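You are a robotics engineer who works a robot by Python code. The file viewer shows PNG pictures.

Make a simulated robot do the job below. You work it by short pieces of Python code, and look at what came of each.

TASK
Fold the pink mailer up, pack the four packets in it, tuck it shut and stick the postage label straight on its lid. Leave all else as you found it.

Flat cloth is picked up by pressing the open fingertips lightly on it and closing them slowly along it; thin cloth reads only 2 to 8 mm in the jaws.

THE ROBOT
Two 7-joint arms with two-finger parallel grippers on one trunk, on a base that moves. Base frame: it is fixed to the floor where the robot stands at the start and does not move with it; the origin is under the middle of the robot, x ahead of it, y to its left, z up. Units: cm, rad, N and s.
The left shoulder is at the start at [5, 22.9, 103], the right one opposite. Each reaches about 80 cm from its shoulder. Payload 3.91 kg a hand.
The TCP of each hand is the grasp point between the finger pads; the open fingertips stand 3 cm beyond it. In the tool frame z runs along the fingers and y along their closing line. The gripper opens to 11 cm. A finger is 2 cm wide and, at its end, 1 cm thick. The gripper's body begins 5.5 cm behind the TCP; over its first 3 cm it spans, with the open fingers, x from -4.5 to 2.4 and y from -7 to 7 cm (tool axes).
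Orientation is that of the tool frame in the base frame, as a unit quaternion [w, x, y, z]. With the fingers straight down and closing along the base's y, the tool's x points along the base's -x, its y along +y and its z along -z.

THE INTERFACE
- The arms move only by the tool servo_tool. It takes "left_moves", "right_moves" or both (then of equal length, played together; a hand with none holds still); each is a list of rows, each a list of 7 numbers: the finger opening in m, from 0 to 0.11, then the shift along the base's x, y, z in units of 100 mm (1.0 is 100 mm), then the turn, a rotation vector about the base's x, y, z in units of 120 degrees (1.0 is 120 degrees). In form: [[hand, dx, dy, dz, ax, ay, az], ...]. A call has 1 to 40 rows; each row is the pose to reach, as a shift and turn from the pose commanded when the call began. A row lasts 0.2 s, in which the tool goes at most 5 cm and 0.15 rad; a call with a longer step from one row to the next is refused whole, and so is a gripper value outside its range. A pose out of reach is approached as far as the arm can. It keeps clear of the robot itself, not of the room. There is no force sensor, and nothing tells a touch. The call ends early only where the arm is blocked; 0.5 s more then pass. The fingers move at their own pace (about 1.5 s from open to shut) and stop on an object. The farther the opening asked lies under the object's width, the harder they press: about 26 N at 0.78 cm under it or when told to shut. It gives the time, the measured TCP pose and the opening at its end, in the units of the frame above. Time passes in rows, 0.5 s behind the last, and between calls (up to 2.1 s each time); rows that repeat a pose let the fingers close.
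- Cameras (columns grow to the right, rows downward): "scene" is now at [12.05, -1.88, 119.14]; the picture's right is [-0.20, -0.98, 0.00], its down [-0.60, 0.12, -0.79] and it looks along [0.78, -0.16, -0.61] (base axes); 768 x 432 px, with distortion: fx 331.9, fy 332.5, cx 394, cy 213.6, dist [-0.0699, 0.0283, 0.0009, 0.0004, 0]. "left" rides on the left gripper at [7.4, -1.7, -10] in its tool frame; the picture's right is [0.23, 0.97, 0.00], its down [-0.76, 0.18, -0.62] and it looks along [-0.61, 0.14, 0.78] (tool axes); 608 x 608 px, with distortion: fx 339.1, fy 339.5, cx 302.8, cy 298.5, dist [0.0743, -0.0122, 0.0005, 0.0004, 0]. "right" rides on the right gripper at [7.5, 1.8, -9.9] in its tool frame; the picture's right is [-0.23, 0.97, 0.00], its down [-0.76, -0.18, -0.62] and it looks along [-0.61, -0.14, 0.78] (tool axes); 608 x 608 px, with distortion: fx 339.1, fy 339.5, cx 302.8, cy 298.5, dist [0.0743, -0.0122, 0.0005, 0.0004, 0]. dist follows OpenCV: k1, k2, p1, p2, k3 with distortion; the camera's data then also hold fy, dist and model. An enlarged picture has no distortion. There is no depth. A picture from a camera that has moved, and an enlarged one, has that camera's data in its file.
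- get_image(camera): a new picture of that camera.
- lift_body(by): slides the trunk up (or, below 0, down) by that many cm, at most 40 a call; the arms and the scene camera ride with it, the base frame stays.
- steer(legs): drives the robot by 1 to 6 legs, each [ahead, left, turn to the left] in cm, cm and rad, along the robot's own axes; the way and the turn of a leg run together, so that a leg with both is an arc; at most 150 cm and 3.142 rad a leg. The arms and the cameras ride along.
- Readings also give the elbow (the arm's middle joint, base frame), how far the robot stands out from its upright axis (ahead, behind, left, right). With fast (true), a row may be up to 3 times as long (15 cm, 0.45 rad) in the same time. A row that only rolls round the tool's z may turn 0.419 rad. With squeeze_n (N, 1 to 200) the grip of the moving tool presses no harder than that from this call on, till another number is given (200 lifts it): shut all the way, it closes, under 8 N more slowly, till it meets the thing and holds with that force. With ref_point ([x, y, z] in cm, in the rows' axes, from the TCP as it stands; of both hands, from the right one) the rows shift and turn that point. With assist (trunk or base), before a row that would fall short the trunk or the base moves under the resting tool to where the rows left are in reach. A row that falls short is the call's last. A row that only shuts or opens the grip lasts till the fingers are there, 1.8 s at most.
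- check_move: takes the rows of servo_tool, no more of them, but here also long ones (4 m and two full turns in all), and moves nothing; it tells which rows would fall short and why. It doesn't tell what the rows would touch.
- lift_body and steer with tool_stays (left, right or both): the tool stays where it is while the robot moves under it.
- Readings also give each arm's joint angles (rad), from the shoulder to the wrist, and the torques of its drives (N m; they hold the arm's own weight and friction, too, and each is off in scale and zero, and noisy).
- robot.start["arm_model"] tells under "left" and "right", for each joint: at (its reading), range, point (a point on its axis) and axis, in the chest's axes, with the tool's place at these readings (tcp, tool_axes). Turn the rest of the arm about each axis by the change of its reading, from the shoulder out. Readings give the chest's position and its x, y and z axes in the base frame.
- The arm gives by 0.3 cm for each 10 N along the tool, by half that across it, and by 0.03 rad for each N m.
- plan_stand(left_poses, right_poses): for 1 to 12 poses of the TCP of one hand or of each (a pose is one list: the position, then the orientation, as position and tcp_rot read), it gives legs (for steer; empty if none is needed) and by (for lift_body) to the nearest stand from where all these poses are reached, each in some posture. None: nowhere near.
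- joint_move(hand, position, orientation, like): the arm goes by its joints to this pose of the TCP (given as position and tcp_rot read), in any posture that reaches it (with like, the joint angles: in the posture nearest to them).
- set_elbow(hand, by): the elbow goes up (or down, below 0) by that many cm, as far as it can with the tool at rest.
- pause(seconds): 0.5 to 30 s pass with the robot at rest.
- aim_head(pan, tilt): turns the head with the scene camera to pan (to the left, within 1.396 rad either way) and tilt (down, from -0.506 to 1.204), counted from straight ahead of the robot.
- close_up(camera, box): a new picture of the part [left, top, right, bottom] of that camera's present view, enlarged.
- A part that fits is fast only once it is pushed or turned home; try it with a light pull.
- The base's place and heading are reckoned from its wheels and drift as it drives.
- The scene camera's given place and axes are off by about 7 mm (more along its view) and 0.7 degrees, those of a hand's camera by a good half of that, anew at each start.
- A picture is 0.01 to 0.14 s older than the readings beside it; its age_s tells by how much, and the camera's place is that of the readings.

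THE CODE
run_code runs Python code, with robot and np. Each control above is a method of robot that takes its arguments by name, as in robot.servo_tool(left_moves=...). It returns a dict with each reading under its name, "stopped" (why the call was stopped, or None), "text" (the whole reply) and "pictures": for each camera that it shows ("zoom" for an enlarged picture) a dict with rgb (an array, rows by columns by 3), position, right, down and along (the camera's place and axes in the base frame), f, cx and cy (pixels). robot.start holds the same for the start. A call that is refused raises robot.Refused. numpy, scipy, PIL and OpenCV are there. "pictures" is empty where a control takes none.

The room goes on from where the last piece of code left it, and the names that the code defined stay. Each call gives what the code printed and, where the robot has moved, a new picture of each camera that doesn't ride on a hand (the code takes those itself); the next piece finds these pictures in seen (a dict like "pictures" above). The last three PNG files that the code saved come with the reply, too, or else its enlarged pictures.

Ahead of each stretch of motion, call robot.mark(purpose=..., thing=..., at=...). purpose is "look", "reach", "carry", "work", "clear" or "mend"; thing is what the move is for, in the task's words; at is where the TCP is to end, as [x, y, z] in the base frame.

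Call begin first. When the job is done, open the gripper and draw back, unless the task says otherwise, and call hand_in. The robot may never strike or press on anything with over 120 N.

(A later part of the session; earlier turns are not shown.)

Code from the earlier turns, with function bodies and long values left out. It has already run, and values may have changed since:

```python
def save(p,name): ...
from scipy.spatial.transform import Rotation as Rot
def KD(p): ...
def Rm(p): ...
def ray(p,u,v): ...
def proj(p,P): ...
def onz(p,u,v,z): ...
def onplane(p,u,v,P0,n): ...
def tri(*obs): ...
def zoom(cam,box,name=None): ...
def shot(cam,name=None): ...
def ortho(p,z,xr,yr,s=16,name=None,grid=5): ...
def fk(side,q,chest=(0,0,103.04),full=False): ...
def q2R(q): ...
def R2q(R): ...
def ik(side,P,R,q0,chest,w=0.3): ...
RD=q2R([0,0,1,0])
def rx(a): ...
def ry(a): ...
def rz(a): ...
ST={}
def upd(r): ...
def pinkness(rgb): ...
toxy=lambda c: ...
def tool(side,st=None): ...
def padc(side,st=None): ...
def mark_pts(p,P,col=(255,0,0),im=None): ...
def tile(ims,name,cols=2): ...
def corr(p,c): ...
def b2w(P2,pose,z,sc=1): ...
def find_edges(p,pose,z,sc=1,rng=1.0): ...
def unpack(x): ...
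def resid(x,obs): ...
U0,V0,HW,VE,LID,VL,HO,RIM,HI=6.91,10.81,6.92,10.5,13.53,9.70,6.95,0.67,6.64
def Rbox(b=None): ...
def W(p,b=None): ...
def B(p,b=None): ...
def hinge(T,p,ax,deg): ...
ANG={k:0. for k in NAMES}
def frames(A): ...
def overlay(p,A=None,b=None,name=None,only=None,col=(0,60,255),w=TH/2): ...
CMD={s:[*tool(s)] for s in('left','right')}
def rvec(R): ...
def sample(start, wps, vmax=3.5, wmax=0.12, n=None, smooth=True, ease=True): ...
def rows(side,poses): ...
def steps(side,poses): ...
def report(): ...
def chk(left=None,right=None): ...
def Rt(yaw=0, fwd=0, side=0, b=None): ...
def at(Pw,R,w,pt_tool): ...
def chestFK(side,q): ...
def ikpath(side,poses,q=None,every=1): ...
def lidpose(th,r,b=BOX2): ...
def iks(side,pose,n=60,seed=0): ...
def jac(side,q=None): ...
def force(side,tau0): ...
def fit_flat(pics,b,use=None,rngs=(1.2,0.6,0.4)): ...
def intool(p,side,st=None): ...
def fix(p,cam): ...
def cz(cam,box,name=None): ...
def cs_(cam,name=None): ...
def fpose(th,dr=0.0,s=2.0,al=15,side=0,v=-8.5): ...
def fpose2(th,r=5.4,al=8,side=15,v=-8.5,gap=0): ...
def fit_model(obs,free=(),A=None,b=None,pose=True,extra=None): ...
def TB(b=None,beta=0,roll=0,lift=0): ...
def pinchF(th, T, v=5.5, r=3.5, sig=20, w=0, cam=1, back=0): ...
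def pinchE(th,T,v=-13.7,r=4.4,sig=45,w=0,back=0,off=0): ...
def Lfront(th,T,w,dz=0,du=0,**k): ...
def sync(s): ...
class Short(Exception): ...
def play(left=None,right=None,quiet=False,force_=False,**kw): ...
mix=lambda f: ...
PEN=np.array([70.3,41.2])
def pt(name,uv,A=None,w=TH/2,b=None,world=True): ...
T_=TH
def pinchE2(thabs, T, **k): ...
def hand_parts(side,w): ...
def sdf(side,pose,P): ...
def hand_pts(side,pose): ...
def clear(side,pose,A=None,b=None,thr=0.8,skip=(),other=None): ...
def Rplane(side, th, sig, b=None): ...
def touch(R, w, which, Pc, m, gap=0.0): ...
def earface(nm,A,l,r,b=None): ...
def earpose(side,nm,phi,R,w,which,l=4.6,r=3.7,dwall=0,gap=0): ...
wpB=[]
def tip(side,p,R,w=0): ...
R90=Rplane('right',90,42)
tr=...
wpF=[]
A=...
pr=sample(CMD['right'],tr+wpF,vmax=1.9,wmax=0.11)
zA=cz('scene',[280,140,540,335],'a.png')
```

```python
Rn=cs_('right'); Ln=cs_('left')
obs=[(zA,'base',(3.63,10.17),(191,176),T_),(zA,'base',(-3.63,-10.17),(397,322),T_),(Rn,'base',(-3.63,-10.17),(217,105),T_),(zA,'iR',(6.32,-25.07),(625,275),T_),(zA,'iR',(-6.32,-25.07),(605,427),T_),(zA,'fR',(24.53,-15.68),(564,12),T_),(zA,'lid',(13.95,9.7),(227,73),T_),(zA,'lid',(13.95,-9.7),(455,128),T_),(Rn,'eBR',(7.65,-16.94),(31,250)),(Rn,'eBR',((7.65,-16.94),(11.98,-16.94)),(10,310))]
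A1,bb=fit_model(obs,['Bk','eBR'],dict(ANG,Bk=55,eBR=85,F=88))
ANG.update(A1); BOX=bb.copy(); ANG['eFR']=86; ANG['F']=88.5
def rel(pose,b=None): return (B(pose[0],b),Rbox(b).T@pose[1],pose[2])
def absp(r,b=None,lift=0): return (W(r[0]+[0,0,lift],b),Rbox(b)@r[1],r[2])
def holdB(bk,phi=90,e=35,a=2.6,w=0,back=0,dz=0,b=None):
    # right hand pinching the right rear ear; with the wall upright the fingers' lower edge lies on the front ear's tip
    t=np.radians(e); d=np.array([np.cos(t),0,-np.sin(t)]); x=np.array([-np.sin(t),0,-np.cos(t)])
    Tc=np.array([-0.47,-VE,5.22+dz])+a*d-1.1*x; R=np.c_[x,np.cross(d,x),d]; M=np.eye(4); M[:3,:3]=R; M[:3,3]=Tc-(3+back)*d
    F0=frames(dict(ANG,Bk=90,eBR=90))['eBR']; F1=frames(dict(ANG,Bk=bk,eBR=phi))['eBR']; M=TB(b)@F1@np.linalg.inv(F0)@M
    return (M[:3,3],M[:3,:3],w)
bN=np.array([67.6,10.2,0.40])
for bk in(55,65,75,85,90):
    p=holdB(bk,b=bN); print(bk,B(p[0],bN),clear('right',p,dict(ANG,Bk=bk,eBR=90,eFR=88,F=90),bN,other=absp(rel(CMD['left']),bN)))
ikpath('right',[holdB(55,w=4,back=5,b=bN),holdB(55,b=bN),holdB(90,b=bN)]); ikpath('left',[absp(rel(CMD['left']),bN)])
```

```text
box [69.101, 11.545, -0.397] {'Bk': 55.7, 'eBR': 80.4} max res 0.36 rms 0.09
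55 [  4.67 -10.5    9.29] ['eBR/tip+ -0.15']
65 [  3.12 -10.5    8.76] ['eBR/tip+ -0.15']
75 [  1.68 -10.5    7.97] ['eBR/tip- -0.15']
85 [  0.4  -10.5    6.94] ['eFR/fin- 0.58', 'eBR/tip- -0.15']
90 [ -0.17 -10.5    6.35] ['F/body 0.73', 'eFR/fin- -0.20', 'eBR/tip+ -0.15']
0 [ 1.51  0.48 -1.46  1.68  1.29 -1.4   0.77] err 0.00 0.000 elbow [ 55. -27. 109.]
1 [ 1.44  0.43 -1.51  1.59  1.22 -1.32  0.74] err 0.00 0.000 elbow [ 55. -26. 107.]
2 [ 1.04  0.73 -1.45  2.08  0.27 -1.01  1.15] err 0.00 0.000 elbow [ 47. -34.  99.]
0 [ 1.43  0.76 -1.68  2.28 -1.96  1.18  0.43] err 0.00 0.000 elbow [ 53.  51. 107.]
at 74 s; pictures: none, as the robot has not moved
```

```python
b0=BOX.copy(); Lrel=rel(CMD['left'])
pre=holdB(55.7,phi=81,w=4,back=4.5)
wp=[tip('right',[-2.4,-6.8,5.2],Rplane('right',90,42)),tip('right',[-1.0,-8.0,9.8],Rplane('right',94,38)),pre]
pr0=sample(CMD['right'],wp,vmax=2.2,wmax=0.2,n=19); 
def ease(s,k=0.5): s=np.clip(s,0,1); return s-k*np.sin(2*np.pi*s)/(2*np.pi)
pl=[];pr=[]
n=len(pr0)
for i,p in enumerate(pr0):
    f=ease((i+1-5)/(n-5)); bb=b0+(bN-b0)*f; lf=0.2*np.sin(np.pi*f)**0.5 if 0<f<1 else 0
    pl.append(absp(Lrel,bb,lf)); q=absp(rel(p,b0),bb,lf); pr.append((q[0],q[1],0 if i<10 else 4))
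    c=clear('right',pr[-1],None,bb,other=pl[-1])
    if c: print(i,c)
print(steps('left',pl),steps('right',pr))
print('pen',min(np.linalg.norm(W([u,25.36,0],b0+(bN-b0)*f)[:2]-PEN)-2.5 for f in np.linspace(0,1,21) for u in np.linspace(-6.3,6.3,15)))
tray=np.array([[63,-17.2],[89.6,-21.5]]); nt=np.array([4.3,26.6]);nt/=np.linalg.norm(nt)
print('tray',min((W([u,-25.36,0],b0+(bN-b0)*f)[:2]-tray[0])@nt for f in np.linspace(0,1,21) for u in np.linspace(-6.3,6.3,15)))
chk(left=pl,right=pr)
```

```text
0 ['eFR/fin+ 0.07']
1 ['eFR/fin+ 0.29']
2 ['eFR/fin+ 0.53']
(np.float64(1.1575454906298335), np.float64(0.08449985672706116)) (np.float64(1.8378456239052392), np.float64(0.10776673607684012))
pen 1.2771526479923625
tray 2.2006997693449275
every row is in reach
at 74 s; pictures: scene
```

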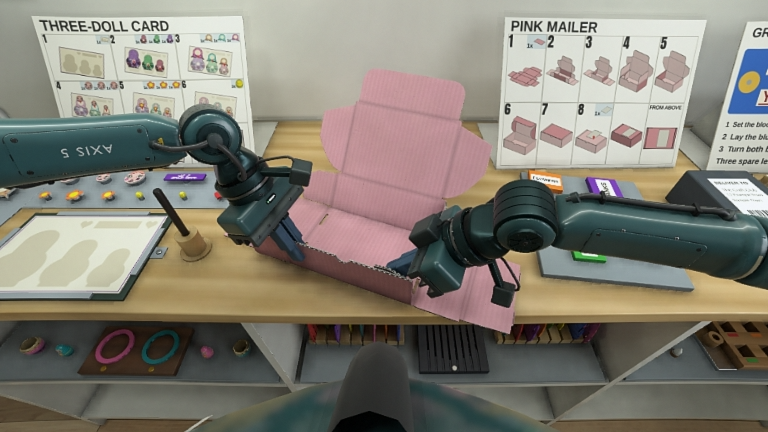

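```python
robot.mark(purpose='reach',thing='pink mailer (turn it, and go to the right rear ear)',at=holdB(55.7,phi=81,b=bN)[0].tolist())
play(left=pl,right=pr); BOX=bN.copy()
zA=cz('scene',[200,60,585,345],'a.png'); Rn=cs_('right'); overlay(Rn,name='b.png'); Ln=cs_('left'); overlay(Ln,name='c.png')
```

```text
left P [57.66 15.37 86.65] err [-0.01  0.05  0.13] rot err [ 0.  0. -0.] w 0.28 
   q [1.604, 0.74, -1.868, 2.285, -1.929, 1.051, 0.483] tau [8.11, -0.24, 5.56, 0.09, 0.33, -0.5, 0.02]
right P [75.05  0.22 93.44] err [-0.13  0.04  0.05] rot err [0.   0.   0.01] w 3.98 
   q [1.484, 0.553, -1.457, 1.649, 1.395, -1.279, 0.543] tau [13.95, 0.19, 6.5, -0.21, -0.11, 0.47, 0.07]
t 78.7 chest [22.69, 9.02, 111.08] stopped None
at 79 s; pictures: scene, a.png, b.png, c.png
```

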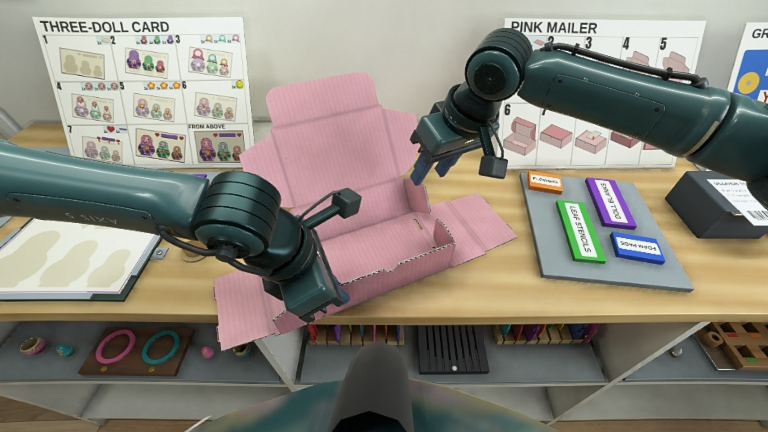

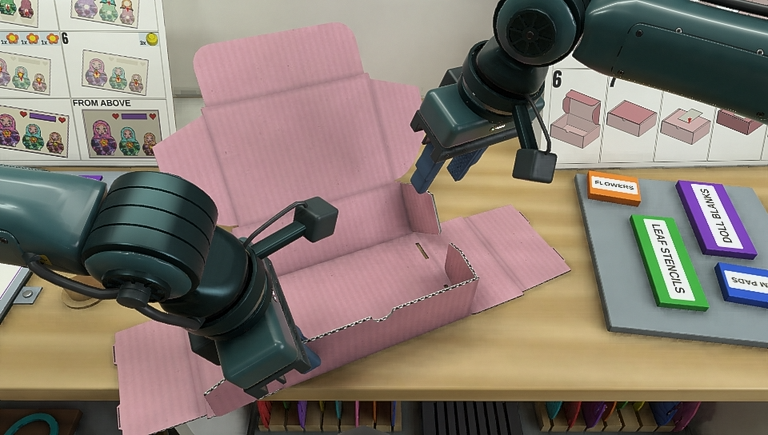

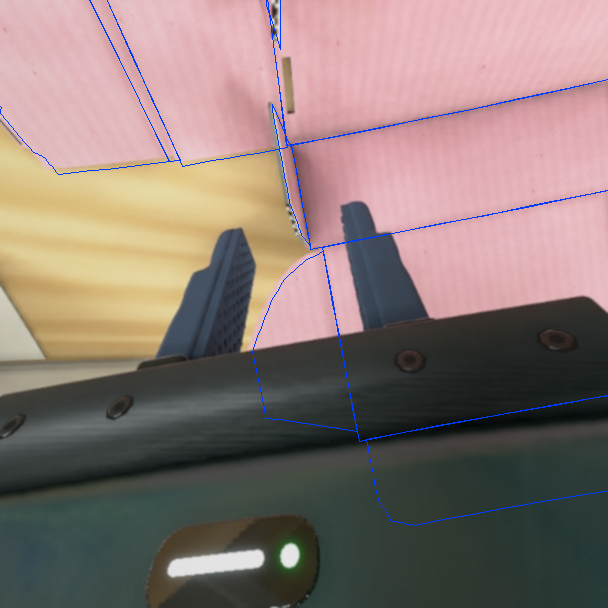

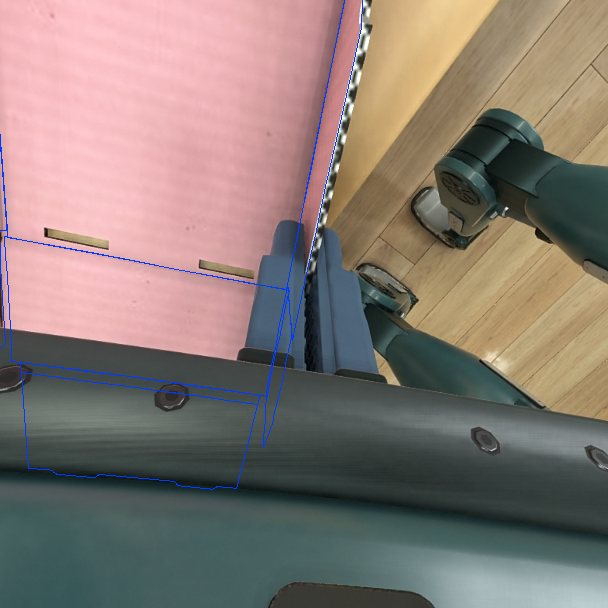

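```python
zB=cz('scene',[385,165,485,275],'a.png'); zR=cz('right',[200,0,400,270],'b.png')
```

```text
at 79 s; pictures: a.png, b.png
```

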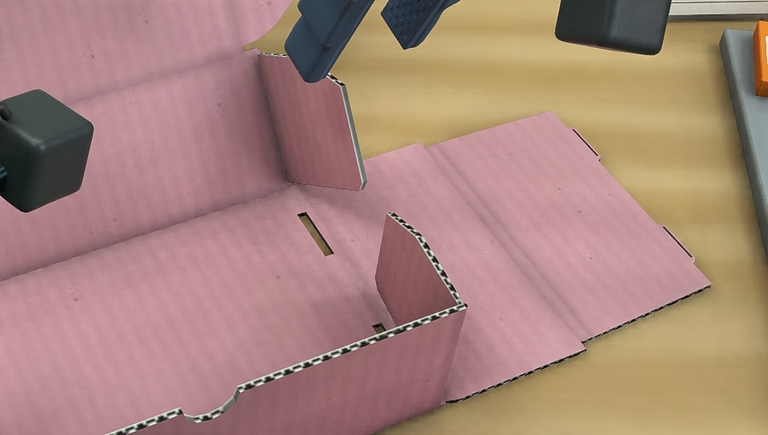

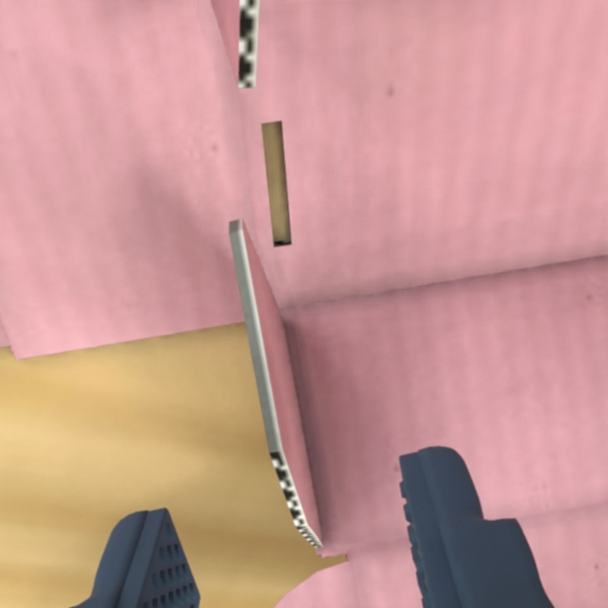

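```python
obs=[(zR,'base',(3.63,-10.17),(277,184),T_),(zR,'eFR',(-11.98,-16.94),(248,87)),(zR,'eBR',(11.98,-16.94),(276,453)),(zR,'eBR',(7.65,-16.94),(236,232)),(zR,'oR',(7.05,-17.76),(17,358),T_),(zR,'lid',(13.95,-9.7),(346,557),T_),
(zB,'eFR',(-11.98,-16.94),(391,213)),(zB,'eBR',(11.98,-16.94),(343,85)),(zB,'base',(3.63,-10.17),(315,233),T_),(zB,'iR',(-6.32,-25.07),(710,285),T_),(zB,'F',(-13.83,-1.2),(241,389)),(Ln,'base',(3.63,10.17),(76,238),T_),(Ln,'base',(-3.63,10.17),(226,269),T_),(Ln,'F',(-13.83,1.2),(367,23))]
A1,bb=fit_model(obs,['Bk','eBR','eFR','F'])
ANG.update(A1); BOX=bb.copy()
print('front ear tip',B(pt('eFR',[(-11.98,-16.94)])))
PH=83.5
g=holdB(ANG['Bk'],phi=ANG['eBR'],w=4)
pr=sample(CMD['right'],[g],vmax=1.6)+[(g[0],g[1],0)]
pr2=sample(pr[-1],[holdB(a,phi=ANG['eBR']+(PH-ANG['eBR'])*f) for a,f in((65,.3),(75,.7),(83,1),(89.5,1))],wmax=0.1)
print(clear('right',pr2[-1],dict(ANG,Bk=89.5,eBR=PH,F=90)))
```

```text
box [67.577, 10.119, 0.382] {'Bk': 53.6, 'eBR': 80.7, 'eFR': 84.7, 'F': 87.4} max res 0.13 rms 0.05
front ear tip [[ -0.73 -11.09   5.5 ]]
['F/body 0.54', 'eFR/fin+ -0.10', 'eBR/tip- -0.15']
at 79 s; pictures: none, as the robot has not moved
```

```python
robot.mark(purpose='work',thing='pink mailer (hold both walls upright by the right ears)',at=pr2[-1][0].tolist())
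play(right=pr,quiet=True); print('width',ST['right_width'])
def rot_about(pose,P0,ax,deg,w=None):
    R=Rot.from_rotvec(np.array(ax)*np.radians(deg)).as_matrix(); return (P0+R@(pose[0]-P0),R@pose[1],pose[2] if w is None else w)
vax=Rbox()@[0,1,0]
l1=rot_about(CMD['left'],W([-U0,0,0.15]),vax,2.0)
pl=[l1]*len(pr2)+[(l1[0],l1[1],4.5)]; 
play(left=pl,right=pr2)
ANG.update(Bk=89.5,eBR=PH,F=89)
zA=cz('scene',[200,40,585,345],'a.png'); Rn=cs_('right'); overlay(Rn,name='b.png'); Ln=cs_('left'); overlay(Ln,name='c.png')
```

```text
width 0.2
left P [58.05 15.35 86.46] err [ 0.18 -0.05 -0.07] rot err [ 0.    0.01 -0.01] w 4.53 
   q [1.602, 0.749, -1.857, 2.258, -1.864, 1.033, 0.435] tau [10.32, -1.42, 6.32, 0.38, -0.06, -0.35, -0.02]
right P [71.69 -0.4  86.42] err [-0.04 -0.01  0.01] rot err [-0.  0.  0.] w 0.2 
   q [1.11, 0.792, -1.51, 2.068, 0.358, -0.873, 1.077] tau [11.5, 1.17, 5.9, 1.65, -0.45, 0.25, -0.06]
t 83.3 chest [22.57, 9.19, 110.94] stopped None
at 83 s; pictures: scene, a.png, b.png, c.png
```

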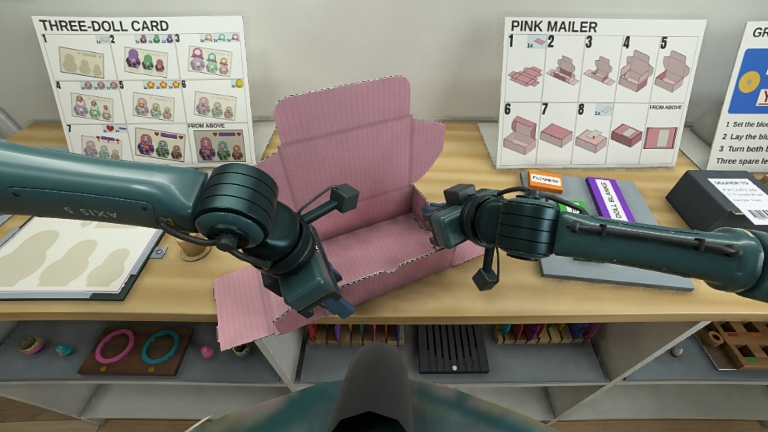

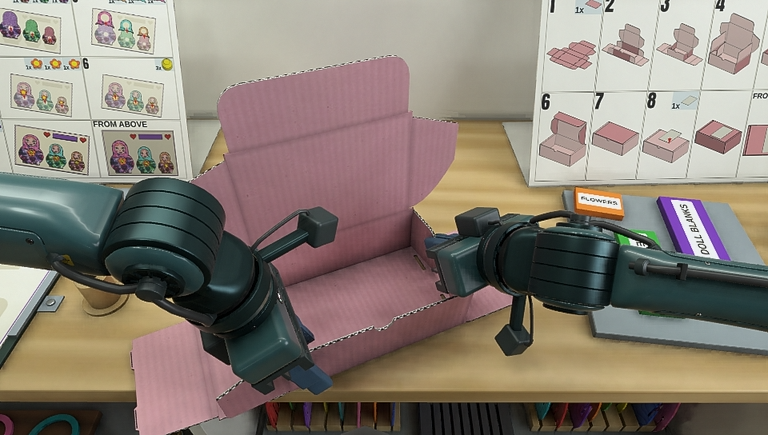

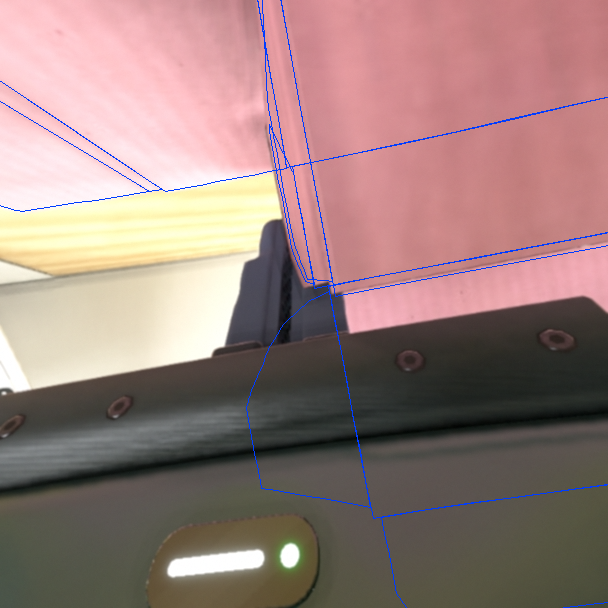

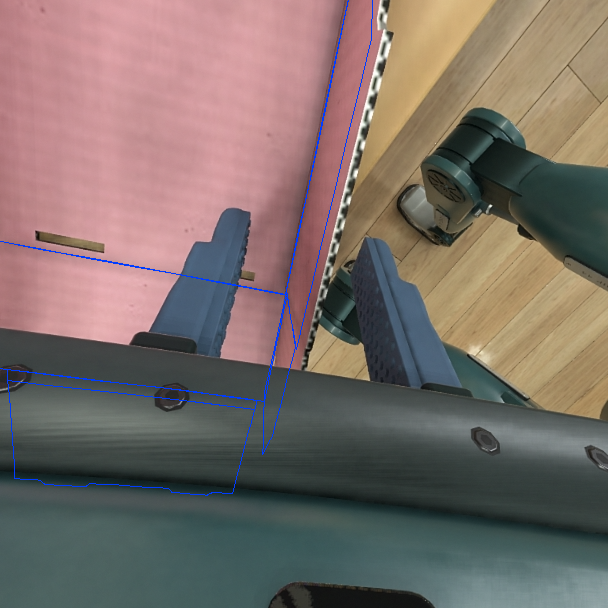

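```python
obs=[(Ln,'base',(3.63,10.17),(70,241),T_),(Ln,'F',(-13.83,1.2),(387,32)),(Ln,'F',((-13.83,2),(-13.83,9)),(328,273)),(zA,'F',(-13.83,-1.2),(394,319)),(zA,'iL',(6.32,25.07),(136,338),T_),(zA,'fR',(24.53,-15.68),(457,122),T_),(zA,'lid',(27.36,-9.7),(410,112),T_),(zA,'lid',(27.36,9.7),(225,155),T_),(zA,'lid',(13.95,-9.7),(412,207),T_),(zA,'eFL',(-11.98,16.94),(217,401))]
A1,bb=fit_model(obs,['Bk','F','lid','eFL'])
overlay(zA,A1,bb,'a.png')
```

```text
box [67.733, 10.129, 0.388] {'Bk': 88.8, 'F': 84.4, 'lid': 0.8, 'eFL': -6.2} max res 0.60 rms 0.13
at 83 s; pictures: a.png
```

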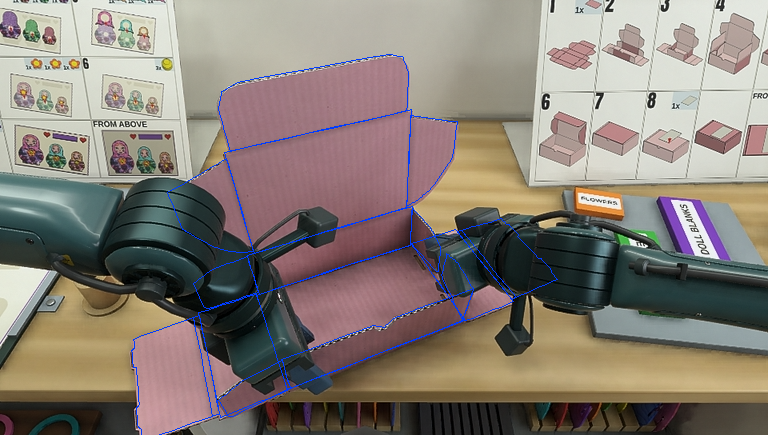

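```python
ANG.update(A1); ANG.update(lid=0,eFL=-4,F=85); BOX=bb.copy()
def roll(R,deg): return R@rz(deg)
RLin=lambda th,sig: roll(Rplane('left',th,sig),180)
print(np.degrees(np.linalg.norm(rvec(RLin(90,20)@CMD['left'][1].T))), Rbox().T@CMD['left'][1])
Rpress=(CMD['right'][0]+[0,0,-0.6],CMD['right'][1],0)
wp=[at(W([-7.3,12.5,4.0]),RLin(90,28),4.5,[0,0,3])]
for phi,sig in((6,35),(28,38),(52,40),(76,40),(100,40),(125,40),(148,40),(167,40)):
    p,A=earpose('left','eFL',phi,RLin(90 if phi<140 else 86,sig),4.5,'+',l=4.6); wp.append(p); print(phi,B(p[0]),clear('left',p,A,other=Rpress))
wpFL=wp
def Rlean(side,lam,fw=0,b=None):
    # closing line in the v-w plane, camera towards the robot; hand leans outward by lam and towards the robot by fw
    sg=1 if side=='right' else -1; return Rbox(b)@ry(-fw)@rx(sg*lam)@RD
wpBL=[]
for phi,lam,fw in((0,45,0),(22,45,3),(48,45,8),(74,43,14),(100,40,20),(125,38,26),(148,36,30),(167,35,33)):
    p,A=earpose('left','eBL',phi,Rlean('left',lam,fw),0,'b',l=4.6,r=3.6); A['eFL']=83; wpBL.append(p); print(phi,B(p[0]),clear('left',p,A,other=Rpress))
tr=[at(W([-0.6,7.2,5.6]),RLin(90,38),4.5,[0,0,3]),at(W([0.8,10.0,9.3]),Rot.from_rotvec(0.25*rvec(Rlean('left',45)@RLin(90,38).T)).as_matrix()@RLin(90,38),0,[0,0,3]),
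    at(W([3.5,17.5,8.5]),Rot.from_rotvec(0.7*rvec(Rlean('left',45)@RLin(90,38).T)).as_matrix()@RLin(90,38),0,[0,0,3]),tip('left',[8.3,19.2,6.0],Rlean('left',45)),tip('left',[9.0,16.6,4.2],Rlean('left',45))]
pl=sample(wpFL[-1],tr+wpBL[:1],vmax=2.2,wmax=0.12); print(len(pl),steps('left',pl)[1])
for i,p in enumerate(pl): print(i,B(p[0]+3*p[1][:,2]),p[2],clear('left',p,dict(ANG,eFL=83),other=Rpress))
ikpath('left',wpFL[::4]+tr+wpBL[::3])
```

```text
0.2539063202809582 [[ 0.   -1.    0.  ]
 [-0.94 -0.   -0.34]
 [ 0.34 -0.   -0.94]]
6 [-4.78 16.88  6.27] ['eFL/tip+ -0.02']
28 [-3.22 16.88  6.31] ['eFL/tip+ 0.00']
52 [-1.54 16.12  6.39] ['eFL/tip+ 0.13']
76 [-0.28 14.54  6.5 ] ['eFL/tip+ 0.04']
100 [ 0.2  12.6   6.54] ['eFL/tip+ 0.06']
125 [-0.14 10.63  6.51] ['eFL/tip+ 0.07']
148 [-1.15  9.    6.21] ['eFL/tip+ 0.09']
167 [-2.61  8.1   6.09] ['eFL/tip+ 0.07']
0 [ 8.15 17.22  5.85] ['eBL/fin+ -0.17', 'PEN 1.7']
22 [ 6.44 17.41  5.88] ['eBL/tip- 0.14']
48 [ 4.21 16.75  5.9 ] ['eBL/tip- 0.13']
74 [ 2.35 14.94  5.96] ['eBL/tip- 0.03']
100 [ 1.49 12.64  6.  ] ['eBL/tip- 0.03']
125 [ 1.52 10.65  5.96] ['eBL/tip- 0.11']
148 [2.45 8.92 5.92] ['eBL/tip- 0.04']
167 [3.55 7.98 5.85] ['eBL/tip+ 0.10']
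20 0.3400389399522548
0 [-1.84  6.5   4.46] 4.5 ['eFL/fin+ 0.59']
1 [-0.97  6.87  5.15] 4.5 ['eFL/fin+ 0.79']
2 [-0.49  7.4   5.89] 0 []
3 [-0.17  7.98  6.86] 0 []
4 [0.15 8.6  8.  ] 0 []
5 [0.5  9.33 8.99] 0 ['fL/body 0.55']
6 [ 0.92 10.3   9.3 ] 0 ['fL/body 0.15']
7 [ 1.43 11.62  9.26] 0 ['fL/body 0.29']
8 [ 1.99 13.23  9.15] 0 []
9 [ 2.57 14.92  8.96] 0 []
10 [ 3.11 16.48  8.72] 0 []
11 [ 3.62 17.72  8.44] 0 []
12 [ 4.73 18.64  7.95] 0 []
13 [ 6.19 19.19  7.3 ] 0 []
14 [ 7.49 19.35  6.6 ] 0 ['PEN 1.8']
15 [ 8.38 19.16  5.92] 0 ['PEN 0.8']
16 [ 8.96 18.11  5.06] 0 ['PEN 0.2']
17 [ 9.07 16.88  4.34] 0 ['PEN 0.1']
18 [ 8.73 15.99  3.96] 0 ['eBL/tip- 0.56', 'PEN 0.8']
19 [ 8.15 15.1   3.73] 0 ['eBL/fin+ -0.17', 'PEN 1.7']
0 [ 1.57  1.05 -1.9   2.42 -1.97  0.89  0.32] err 0.00 0.000 elbow [ 46.  57. 110.]
1 [ 1.52  1.2  -1.88  2.22 -1.72  0.6  -0.14] err 0.00 0.000 elbow [ 43.  60. 110.]
2 [ 1.47  0.97 -1.84  2.17 -1.84  0.62  0.14] err 0.00 0.000 elbow [ 48.  56. 109.]
3 [ 1.54  0.99 -1.82  2.17 -1.8   0.69  0.09] err 0.00 0.000 elbow [ 48.  56. 110.]
4 [ 1.61  1.13 -1.79  2.21 -1.65  0.72 -0.45] err 0.00 0.000 elbow [ 45.  58. 111.]
5 [ 1.53  1.4  -1.76  2.18 -1.36  0.69 -1.63] err 0.00 0.000 elbow [ 37.  62. 110.]
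6 [ 1.41  1.36 -1.7   1.95 -1.12  0.7  -2.44] err 0.00 0.000 elbow [ 38.  61. 109.]
7 [ 1.39  1.26 -1.72  1.89 -1.15  0.64 -2.41] err 0.00 0.000 elbow [ 41.  60. 109.]
8 [ 1.39  1.23 -1.74  1.92 -1.21  0.6  -2.33] err 0.00 0.000 elbow [ 42.  60. 108.]
9 [ 1.23  1.25 -1.63  2.24 -2.08  0.57 -1.66] err 0.00 0.000 elbow [ 41.  60. 107.]
10 [ 1.15  0.96 -1.56  2.26 -2.63  0.95 -1.32] err 0.00 0.000 elbow [ 47.  55. 103.]
at 83 s; pictures: none, as the robot has not moved
```

```python
def slerpR(Ra,Rb,f): return Rot.from_rotvec(f*rvec(Rb@Ra.T)).as_matrix()@Ra
wpBL=[]
for phi,lam,fw,gap in((0,45,18,0.7),(22,45,18,0.3),(48,45,18,0),(74,43,19,0),(100,40,22,0),(125,38,26,0),(148,36,30,0),(168,35,33,0)):
    p,A=earpose('left','eBL',phi,Rlean('left',lam,fw),0,'b',l=4.6,r=3.6,gap=gap); A['eFL']=83; wpBL.append(p); print(phi,B(p[0]),clear('left',p,A,other=Rpress))
Ra,Rb=RLin(98,38),Rlean('left',45,18)
tr=[at(W([-0.6,7.2,5.6]),Ra,4.5,[0,0,3]),at(W([0.3,10.0,9.0]),slerpR(Ra,Rb,0.2),0,[0,0,3]),
    at(W([3.5,17.8,8.0]),slerpR(Ra,Rb,0.7),0,[0,0,3]),tip('left',[8.6,19.6,5.6],Rb),tip('left',[9.7,16.8,4.0],Rb)]
pl2=sample(wpFL[-1],tr+wpBL,vmax=2.0,wmax=0.118); print(len(pl2))
for i,p in enumerate(pl2[:22]): print(i,B(p[0]+3*p[1][:,2]),p[2],clear('left',p,dict(ANG,eFL=83),other=Rpress))
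pl1=sample(CMD['left'],wpFL,vmax=1.7,wmax=0.11); print(len(pl1),steps('left',pl1+pl2))
for i,p in enumerate(pl1[:5]): print(i,B(p[0]+3*p[1][:,2]),p[2],clear('left',p,other=Rpress))
```

```text
0 [ 8.35 17.22  5.73] ['eBL/fin- -0.09']
22 [ 6.28 17.56  5.77] ['eBL/fin- 0.23']
48 [ 3.89 16.79  5.82] ['eBL/tip- 0.10']
74 [ 2.17 14.94  5.91] ['eBL/tip- 0.03']
100 [ 1.42 12.63  5.98] ['eBL/tip- 0.02']
125 [ 1.52 10.65  5.96] ['eBL/tip- 0.11']
148 [2.45 8.92 5.92] ['eBL/tip- 0.04']
168 [3.61 7.95 5.85] ['Bk/tip+ 0.75', 'eBL/tip+ 0.11']
31
0 [-2.09  6.37  4.24] 4.5 ['eFL/fin+ 0.44']
1 [-1.43  6.61  4.71] 4.5 ['eFL/fin+ 0.51']
2 [-0.86  6.93  5.24] 4.5 ['eFL/fin+ 0.52']
3 [-0.52  7.4   5.87] 0 []
4 [-0.32  7.96  6.77] 0 []
5 [-0.13  8.63  7.82] 0 []
6 [0.09 9.4  8.73] 0 []
7 [ 0.39 10.24  9.  ] 0 []
8 [ 0.78 11.21  8.98] 0 []
9 [ 1.22 12.32  8.91] 0 []
10 [ 1.71 13.53  8.79] 0 []
11 [ 2.24 14.81  8.61] 0 []
12 [ 2.77 16.1   8.39] 0 []
13 [ 3.29 17.31  8.12] 0 []
14 [ 3.95 18.39  7.79] 0 []
15 [ 5.4  19.28  7.2 ] 0 []
16 [ 7.16 19.75  6.42] 0 []
17 [ 8.63 19.58  5.57] 0 ['PEN 2.3']
18 [ 9.72 17.73  4.38] 0 ['PEN 1.8']
19 [ 9.2  15.57  3.76] 0 ['eBL/fin- 0.21', 'PEN 2.9']
20 [ 7.68 15.31  3.73] 0 ['eBL/tip+ -0.63']
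21 [ 5.63 15.21  3.77] 0 ['eBL/tip+ 0.04']
16 (np.float64(2.4638388524238337), np.float64(0.14510344622299287))
0 [-7.41  8.4   3.77] 4.5 []
1 [-7.62  9.28  3.84] 4.5 []
2 [-7.73 10.28  3.9 ] 4.5 []
3 [-7.64 11.41  3.95] 4.5 []
4 [-7.23 12.65  4.01] 4.5 []
at 83 s; pictures: none, as the robot has not moved
```

```python
robot.mark(purpose='work',thing='pink mailer (fold the left front ear in)',at=wpFL[-1][0].tolist())
play(left=pl1,right=sample(CMD['right'],[Rpress],n=3,ease=False))
zA=cz('scene',[200,60,585,345],'a.png'); overlay(zA,dict(ANG,eFL=167),name='b.png'); Ln=cs_('left'); overlay(Ln,dict(ANG,eFL=167),name='c.png')
```

```text
left P [62.08 16.61 86.18] err [-0.17 -0.03  0.09] rot err [ 0. -0.  0.] w 4.5 
   q [1.499, 0.958, -1.878, 2.175, -1.861, 0.599, 0.166] tau [8.47, -0.36, 6.84, 0.9, 0.23, -0.89, -0.07]
right P [71.78 -0.23 86.48] err [0.05 0.16 0.67] rot err [-0.   -0.01  0.  ] w 0.2 
   q [1.093, 0.789, -1.506, 2.061, 0.33, -0.864, 1.084] tau [5.69, 1.12, 1.38, 0.76, 0.59, -0.12, -0.05]
t 86.9 chest [22.6, 9.17, 111.2] stopped None
at 87 s; pictures: scene, a.png, b.png, c.png
```

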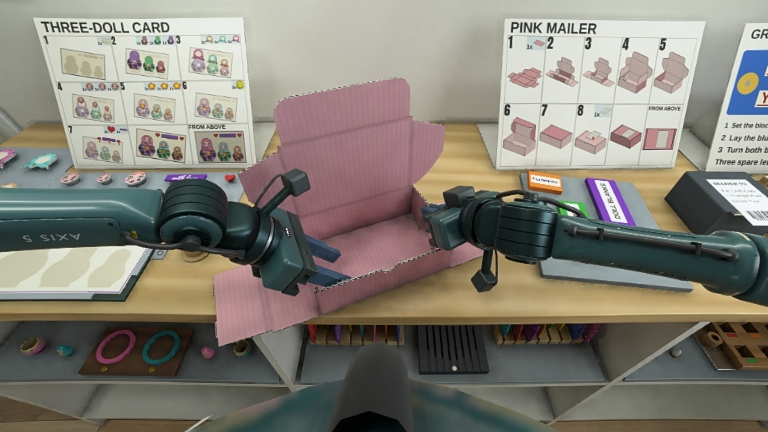

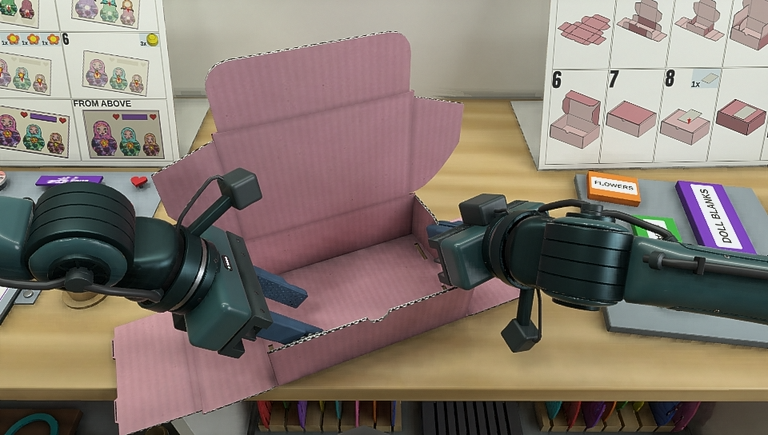

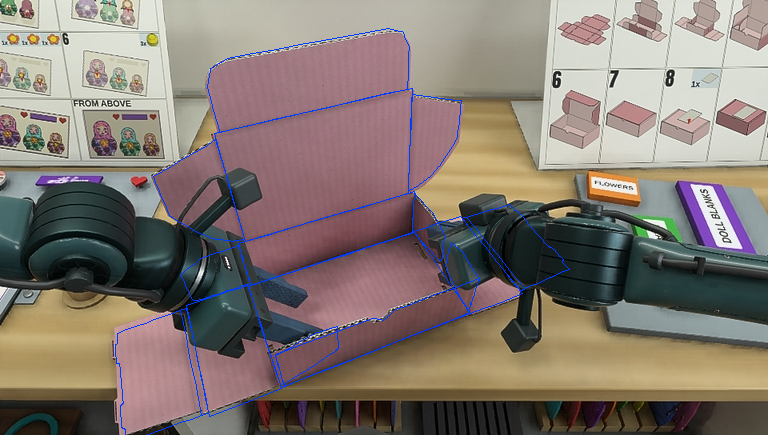

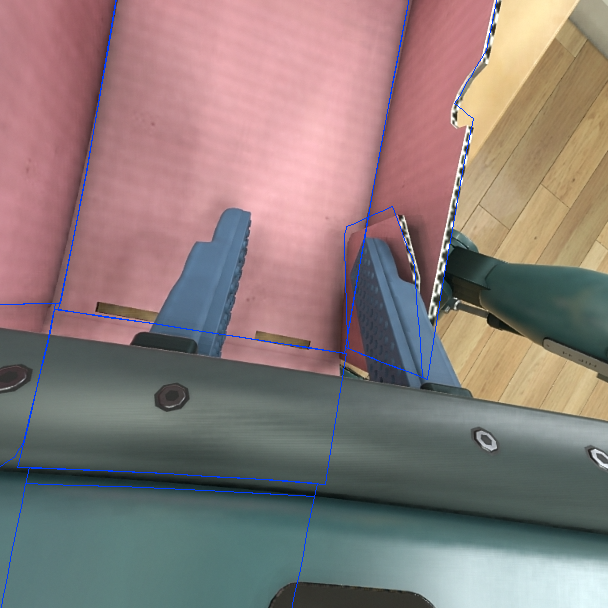

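```python
robot.mark(purpose='work',thing='pink mailer (fold the left rear ear in)',at=wpBL[-1][0].tolist())
play(left=pl2)
ANG['eFL']=83
zA=cz('scene',[200,60,585,345],'a.png'); overlay(zA,dict(ANG,eBL=168),name='b.png'); Ln=cs_('left'); overlay(Ln,dict(ANG,eBL=168),name='c.png')
```

```text
left P [67.92 18.93 85.83] err [-0.14  0.08 -0.02] rot err [-0.  0.  0.] w 0.01 
   q [1.436, 0.89, -1.88, 2.224, -2.709, 0.911, -1.119] tau [10.51, 0.99, 7.43, 0.34, -0.74, 0.04, -0.11]
right P [71.74 -0.2  86.34] err [0.01 0.19 0.53] rot err [ 0.   -0.01  0.01] w 0.2 
   q [1.101, 0.791, -1.506, 2.066, 0.342, -0.866, 1.08] tau [5.87, 1.36, 1.88, -0.34, 0.36, -0.51, 0.0]
t 93.6 chest [22.63, 9.24, 110.71] stopped None
at 94 s; pictures: scene, a.png, b.png, c.png
```

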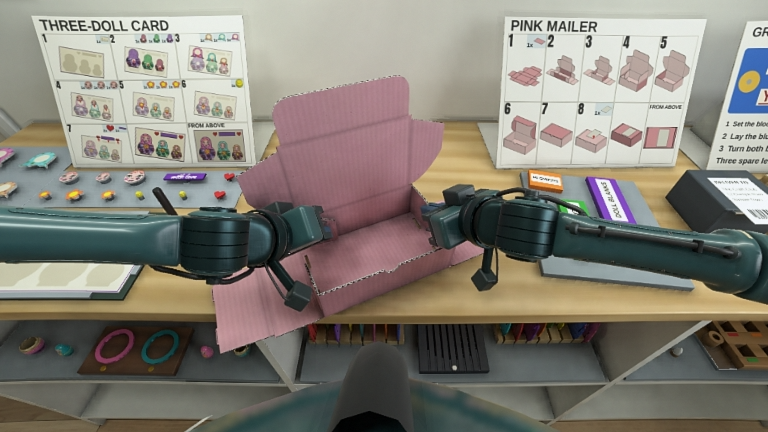

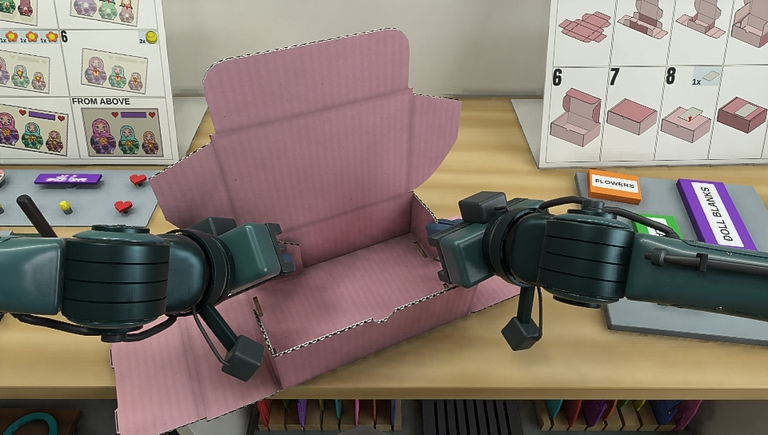

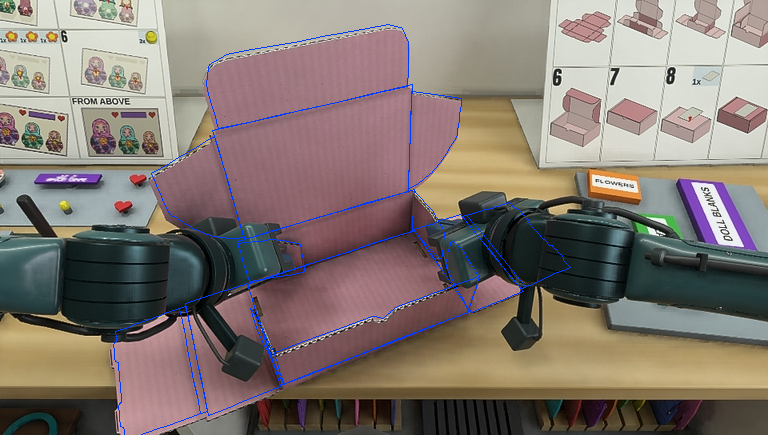

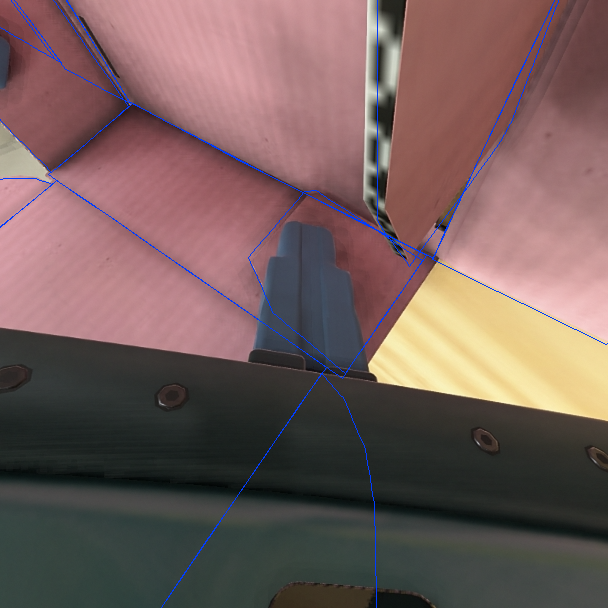

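```python
ANG['eBL']=82
def dir2(a): a=np.radians(a); return np.array([-np.cos(a),np.sin(a)])
def m2(a): a=np.radians(a); return np.array([-np.sin(a),-np.cos(a)])
def chain(psi,gam):
    A=np.array([0,0.15]); Bp=A+HO*dir2(psi); Cp=Bp+RIM*dir2(psi+gam/2); return A,Bp,Cp
def sz2pose(side,T,lam,w,u,b=None):
    sg=1 if side=='left' else -1; return at(W([u,sg*(V0-T[0]),T[1]],b),Rlean(side,lam,0,b),w,[0,0,3])
def wrap1(side,psi,gam,rho,lam,w,u,gap=0,b=None):   # upper finger only
    A,Bp,Cp=chain(psi,gam); a=psi+gam; c=np.array([np.cos(np.radians(lam)),np.sin(np.radians(lam))])
    U=Cp+rho*dir2(a)+(0.15+gap+0.5*abs(np.sin(np.radians(a+lam))))*m2(a); return sz2pose(side,U-(w/2+0.5)*c,lam,w,u,b)
def wrap2(side,psi,gam,rho,h,u,gap=0,b=None):       # both fingers
    A,Bp,Cp=chain(psi,gam); a=psi+gam; L=A+h*dir2(psi)+(0.15+gap)*m2(psi); lam=45
    for _ in range(30):
        U=Cp+rho*dir2(a)+(0.15+0.5*abs(np.sin(np.radians(a+lam))))*m2(a); d=U-L; lam=np.degrees(np.arctan2(d[1],d[0]))
    w=np.linalg.norm(d)-0.5; c=d/np.linalg.norm(d); return sz2pose(side,L+w/2*c,lam,w,u,b),lam
def sideA(side,psi,gam,A=None):
    n='L' if side=='left' else 'R'; A=dict(A or ANG); A['o'+n]=psi; A['r'+n]=gam/2; A['i'+n]=gam/2; return A
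for psi,gam,rho,h in((52,62,4.6,6.0),(60,62,4.4,5.8),(70,62,4.2,5.5),(80,62,4.1,5.2),(89,64,4.0,5.0),(89,80,4.3,4.6),(89,95,4.5,4.2),(89,110,4.7,3.8),(89,125,4.8,3.3),(89,140,4.8,2.9),(89,152,4.8,2.6),(89,163,4.8,2.5),(89,172,4.8,2.4),(90,180,4.8,2.2)):
    p,lam=wrap2('left',psi,gam,rho,h,-2.5); print(psi,gam,'lam %.0f w %.2f'%(lam,p[2]),B(p[0]),clear('left',p,sideA('left',psi,gam),other=CMD['right'],thr=0.5))
for psi,gam in((0,0),(12,3),(25,13),(38,27),(47,42),(52,55)):
    p=wrap1('left',psi,gam,4.6,72,5.0,-4.3); print(psi,gam,B(p[0]),p[0],clear('left',p,sideA('left',psi,gam),other=CMD['right'],thr=0.5))
```

```text
52 62 lam 79 w 5.42 [-2.5  17.08  8.  ] ['oL/tip+ 0.00', 'iL/tip- 0.02']
60 62 lam 74 w 5.36 [-2.5  15.96  8.52] ['oL/tip+ 0.10', 'iL/tip- 0.07']
70 62 lam 66 w 5.39 [-2.5  14.5   8.94] ['oL/tip+ 0.03', 'iL/tip- 0.05']
80 62 lam 59 w 5.52 [-2.5  13.    9.16] ['oL/tip+ 0.10', 'iL/tip- 0.00']
89 64 lam 50 w 5.55 [-2.5  11.58  9.2 ] ['eFL/tip+ -0.06', 'oL/tip+ 0.09', 'iL/tip- 0.01']
89 80 lam 41 w 5.71 [-2.5  10.87  8.88] ['eFL/tip+ -0.16', 'oL/tip+ 0.09', 'iL/tip- 0.15']
89 95 lam 33 w 5.61 [-2.5  10.33  8.39] ['eFL/tip+ -0.16', 'oL/tip+ 0.00', 'iL/tip- 0.03']
89 110 lam 25 w 5.30 [-2.5   9.92  7.79] ['eFL/tip+ -0.13', 'oL/tip+ 0.10', 'iL/tip- 0.06']
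89 125 lam 19 w 4.76 [-2.5   9.77  7.07] ['eFL/tip+ -0.21', 'oL/tip+ 0.09', 'iL/tip- 0.15']
89 140 lam 14 w 3.93 [-2.5   9.82  6.43] ['eFL/tip+ -0.22', 'oL/tip+ 0.02', 'iL/tip- 0.12']
89 152 lam 10 w 3.15 [-2.5   9.97  5.97] ['eFL/tip+ -0.24', 'oL/tip+ 0.06', 'iL/tip- 0.07']
89 163 lam 4 w 2.33 [-2.5  10.05  5.72] ['eFL/tip+ -0.27', 'oL/tip+ 0.03', 'rL/fin+ 0.23', 'iL/tip- 0.04']
89 172 lam -1 w 1.62 [-2.5  10.15  5.54] ['eFL/fin+ -0.41', 'oL/fin+ -0.14', 'rL/fin+ -0.14', 'iL/tip- 0.02']
90 180 lam -2 w 0.97 [-2.5  10.37  5.33] ['eFL/fin+ -0.50', 'oL/fin+ -0.16', 'rL/fin+ -0.16', 'iL/tip- 0.00']
0 0 [-4.3  26.81 -2.4 ] [53.61 33.32 77.6 ] ['iL/tip- -0.49', 'table -6.66']
12 3 [-4.3  26.65  0.39] [53.67 33.17 80.39] ['iL/fin- -0.21', 'table -3.87']
25 13 [-4.3  25.47  3.85] [54.12 32.08 83.85] ['iL/tip- 0.00', 'table -0.40']
38 27 [-4.3  22.87  6.99] [55.1  29.67 86.99] ['iL/tip- 0.07']
47 42 [-4.3  19.97  8.52] [56.19 26.99 88.52] ['iL/tip- 0.08']
52 55 [-4.3 17.8  8.8] [57.02 24.98 88.8 ] ['oL/tip+ 0.49', 'rL/tip+ 0.49', 'iL/tip- 0.01']
at 94 s; pictures: none, as the robot has not moved
```

```python
UW=-4.3
def upper(side,p,lam,w,fw=0):
    sg=-1 if side=='left' else 1; return at(W(p),Rlean(side,lam,fw),w,[0,sg*(w/2+0.5),3])
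under=wrap1('left',0,0,4.6,72,5.0,UW,gap=0.9)
wp=[tip('left',[2.0,7.0,5.4],Rlean('left',35,32)),tip('left',[0.5,9.0,9.6],Rlean('left',38,26)),tip('left',[-2,17,9.5],Rlean('left',52,12),0),upper('left',[UW,25.5,7.5],68,5.0),upper('left',[UW,27.8,2.0],72,5.0),upper('left',[UW,27.2,-1.2],72,5.0),under]
pl=sample(CMD['left'],wp,vmax=2.6,wmax=0.118); print(len(pl),steps('left',pl))
for i,p in enumerate(pl): print(i,B(p[0]+3*p[1][:,2]),p[2],clear('left',p,other=CMD['right']))
def counter_clear(side,pose):
    H=hand_pts(side,pose); H=H[(H[:,2]<80.2)&(H[:,2]>74)]; return None if not len(H) else round(float((56.7+0.033*(H[:,1]-10)-H[:,0]).min()),2)
print([counter_clear('left',p) for p in pl]); print([counter_clear('left',wrap1('left',a,g,4.6,72,5.0,UW)) for a,g in((0,0),(12,3),(25,13),(32,20))])
ikpath('left',pl,every=5); chk(left=pl)
```

```text
19 (np.float64(3.5209527880744056), np.float64(0.11901696731344398))
0 [3.66 6.47 4.26] 0 []
1 [2.52 6.81 4.92] 0 []
2 [1.65 7.16 5.95] 0 []
3 [1.08 7.82 7.96] 0 []
4 [0.57 8.88 9.58] 0 []
5 [-0.22 10.56  9.62] 0 []
6 [-1.02 13.28  9.6 ] 0 []
7 [-1.82 16.36  9.52] 0 []
8 [-2.59 19.27  9.13] 5.0 []
9 [-3.38 22.32  7.96] 5.0 []
10 [-4.01 24.97  6.31] 5.0 []
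11 [-4.3  26.75  4.55] 5.0 []
12 [-4.31 28.02  2.23] 5.0 ['table -1.06']
13 [-4.3  28.69 -0.21] 5.0 ['table -3.54']
14 [-4.3  28.58 -2.62] 5.0 ['table -5.94']
15 [-4.3  28.12 -4.06] 5.0 ['table -7.38']
16 [-4.3  27.14 -4.16] 5.0 ['table -7.49']
17 [-4.3  25.66 -4.21] 5.0 ['iL/tip- 0.59', 'table -7.54']
18 [-4.3  23.96 -4.23] 5.0 ['iL/fin- -0.37', 'table -7.56']
[None, None, None, None, None, None, None, None, None, None, None, None, 3.81, 4.04, 3.36, 3.04, 2.64, 2.04, 1.34]
[1.34, 2.03, 1.61, None]
0 [ 1.44  0.89 -1.87  2.27 -2.7   0.95 -1.11] err 0.00 0.000 elbow [ 50.  54. 107.]
5 [ 1.58  1.17 -1.85  2.45 -2.37  0.77 -1.26] err 0.00 0.000 elbow [ 43.  59. 110.]
10 [ 2.07  2.02 -2.52  2.27 -0.92  0.71 -3.  ] err 0.00 0.000 elbow [ 20.  61. 103.]
15 [ 2.46  2.57 -2.57  2.   -1.2   1.34 -3.  ] err 5.39 0.086 elbow [15. 50. 90.]
18 [ 2.41  2.57 -2.57  2.08 -1.2   1.28 -3.  ] err 8.30 0.074 elbow [14. 50. 91.]
left hand would fall short: row 15, 16, 17, 18, 19 (row 15: joint 7 at its end (1 is at the shoulder); short by 1.2 cm and 0.017 rad; another posture of the arm reaches the last pose; with assist the robot looks for a place from which the rows are in reach)
at 94 s; pictures: scene
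```

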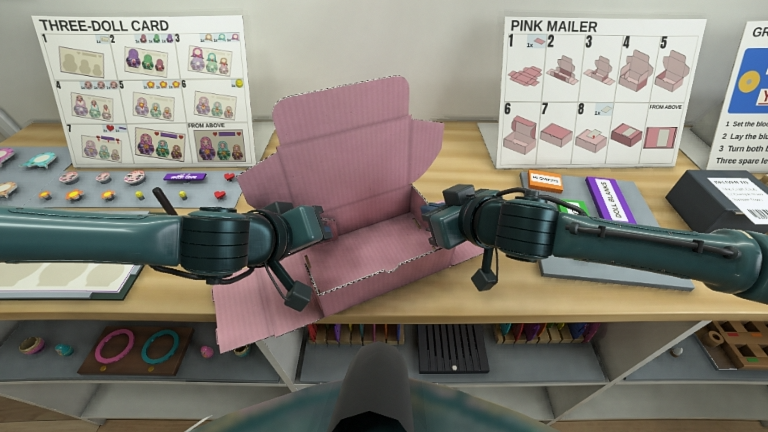

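```python
for psi,gam,rho,h in((52,80,4.6,6.0),(52,90,4.6,5.8),(58,80,4.4,5.8),(65,75,4.3,5.6),(75,70,4.2,5.3)):
    p,lam=wrap2('left',psi,gam,rho,h,-2.5); print(psi,gam,'lam %.0f w %.2f'%(lam,p[2]))
for lam in(35,45,55):
    under=wrap1('left',0,0,4.6,lam,5.0,UW,gap=1.6*np.tan(np.radians(90-lam)))
    wp=[tip('left',[2.0,7.0,5.4],Rlean('left',35,32)),tip('left',[0.5,9.0,9.6],Rlean('left',38,26)),tip('left',[-2,17,9.5],Rlean('left',lam,12),0),upper('left',[UW,25.5,7.5],lam,5.0),upper('left',[UW,27.8,2.0],lam,5.0),under]
    wp+=[wrap1('left',25,13,4.6,lam,5,UW),wrap1('left',47,42,4.6,(lam+62)/2,5,-3.5),wrap2('left',54,82,4.6,6,-2.5)[0],wrap2('left',89,70,4.1,5,-2.5)[0],wrap2('left',89,125,4.8,3.3,-2.5)[0],wrap2('left',89,172,4.8,2.4,-2.5)[0]]
    pl=sample(CMD['left'],wp,vmax=3.5,wmax=0.13); print(lam,len(pl)); chk(left=pl[:40]); ikpath('left',pl,every=5)
```

```text
52 80 lam 65 w 5.17
52 90 lam 58 w 5.08
58 80 lam 61 w 5.08
65 75 lam 61 w 5.19
75 70 lam 57 w 5.39
35 30
every row is in reach
0 [ 1.45  0.9  -1.87  2.29 -2.7   0.96 -1.1 ] err 0.00 0.000 elbow [ 50.  54. 108.]
5 [ 1.63  1.18 -1.84  2.47 -2.22  0.85 -1.32] err 0.00 0.000 elbow [ 43.  59. 111.]
10 [ 1.62  1.82 -1.92  2.42 -1.42  0.87 -2.27] err 0.00 0.000 elbow [ 24.  63. 110.]
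15 [ 1.61  1.66 -1.98  2.42 -1.56  0.75 -2.07] err 0.00 0.000 elbow [ 29.  63. 110.]
20 [ 1.56  1.13 -1.87  2.29 -1.84  0.58 -1.49] err 0.00 0.000 elbow [ 45.  58. 110.]
25 [ 1.69  0.76 -1.91  2.13 -1.69  1.06 -1.33] err 0.00 0.000 elbow [ 53.  51. 113.]
29 [ 1.72  0.58 -1.95  2.   -1.58  1.27 -1.32] err 0.00 0.000 elbow [ 56.  46. 114.]
45 30
every row is in reach
0 [ 1.45  0.9  -1.87  2.28 -2.7   0.96 -1.1 ] err 0.00 0.000 elbow [ 50.  54. 108.]
5 [ 1.6   1.22 -1.85  2.47 -2.29  0.76 -1.32] err 0.00 0.000 elbow [ 42.  60. 111.]
10 [ 1.59  1.87 -1.99  2.37 -1.22  0.72 -2.55] err 0.00 0.000 elbow [ 22.  62. 110.]
15 [ 1.61  1.72 -2.09  2.37 -1.36  0.58 -2.38] err 0.00 0.000 elbow [ 27.  63. 110.]
20 [ 1.66  1.1  -1.97  2.29 -1.84  0.55 -1.46] err 0.00 0.000 elbow [ 45.  58. 111.]
25 [ 1.77  0.73 -2.    2.12 -1.66  1.   -1.32] err 0.00 0.000 elbow [ 53.  50. 115.]
29 [ 1.79  0.55 -2.03  2.   -1.53  1.2  -1.32] err 0.00 0.000 elbow [ 56.  46. 116.]
55 30
every row is in reach
0 [ 1.45  0.9  -1.87  2.29 -2.7   0.96 -1.1 ] err 0.00 0.000 elbow [ 50.  54. 108.]
5 [ 1.57  1.23 -1.86  2.46 -2.35  0.69 -1.3 ] err 0.00 0.000 elbow [ 42.  60. 110.]
10 [ 1.65  1.89 -2.13  2.32 -0.96  0.61 -2.87] err 0.00 0.000 elbow [ 22.  62. 109.]
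15 [ 1.82  1.76 -2.39  2.3  -1.02  0.49 -2.81] err 0.00 0.000 elbow [ 26.  63. 108.]
20 [ 1.8   1.07 -2.13  2.29 -1.85  0.47 -1.42] err 0.00 0.000 elbow [ 46.  58. 113.]
25 [ 1.89  0.69 -2.13  2.12 -1.61  0.9  -1.31] err 0.00 0.000 elbow [ 53.  49. 117.]
29 [ 1.89  0.51 -2.15  2.   -1.47  1.1  -1.33] err 0.00 0.000 elbow [ 56.  44. 118.]
at 94 s; pictures: scene
```

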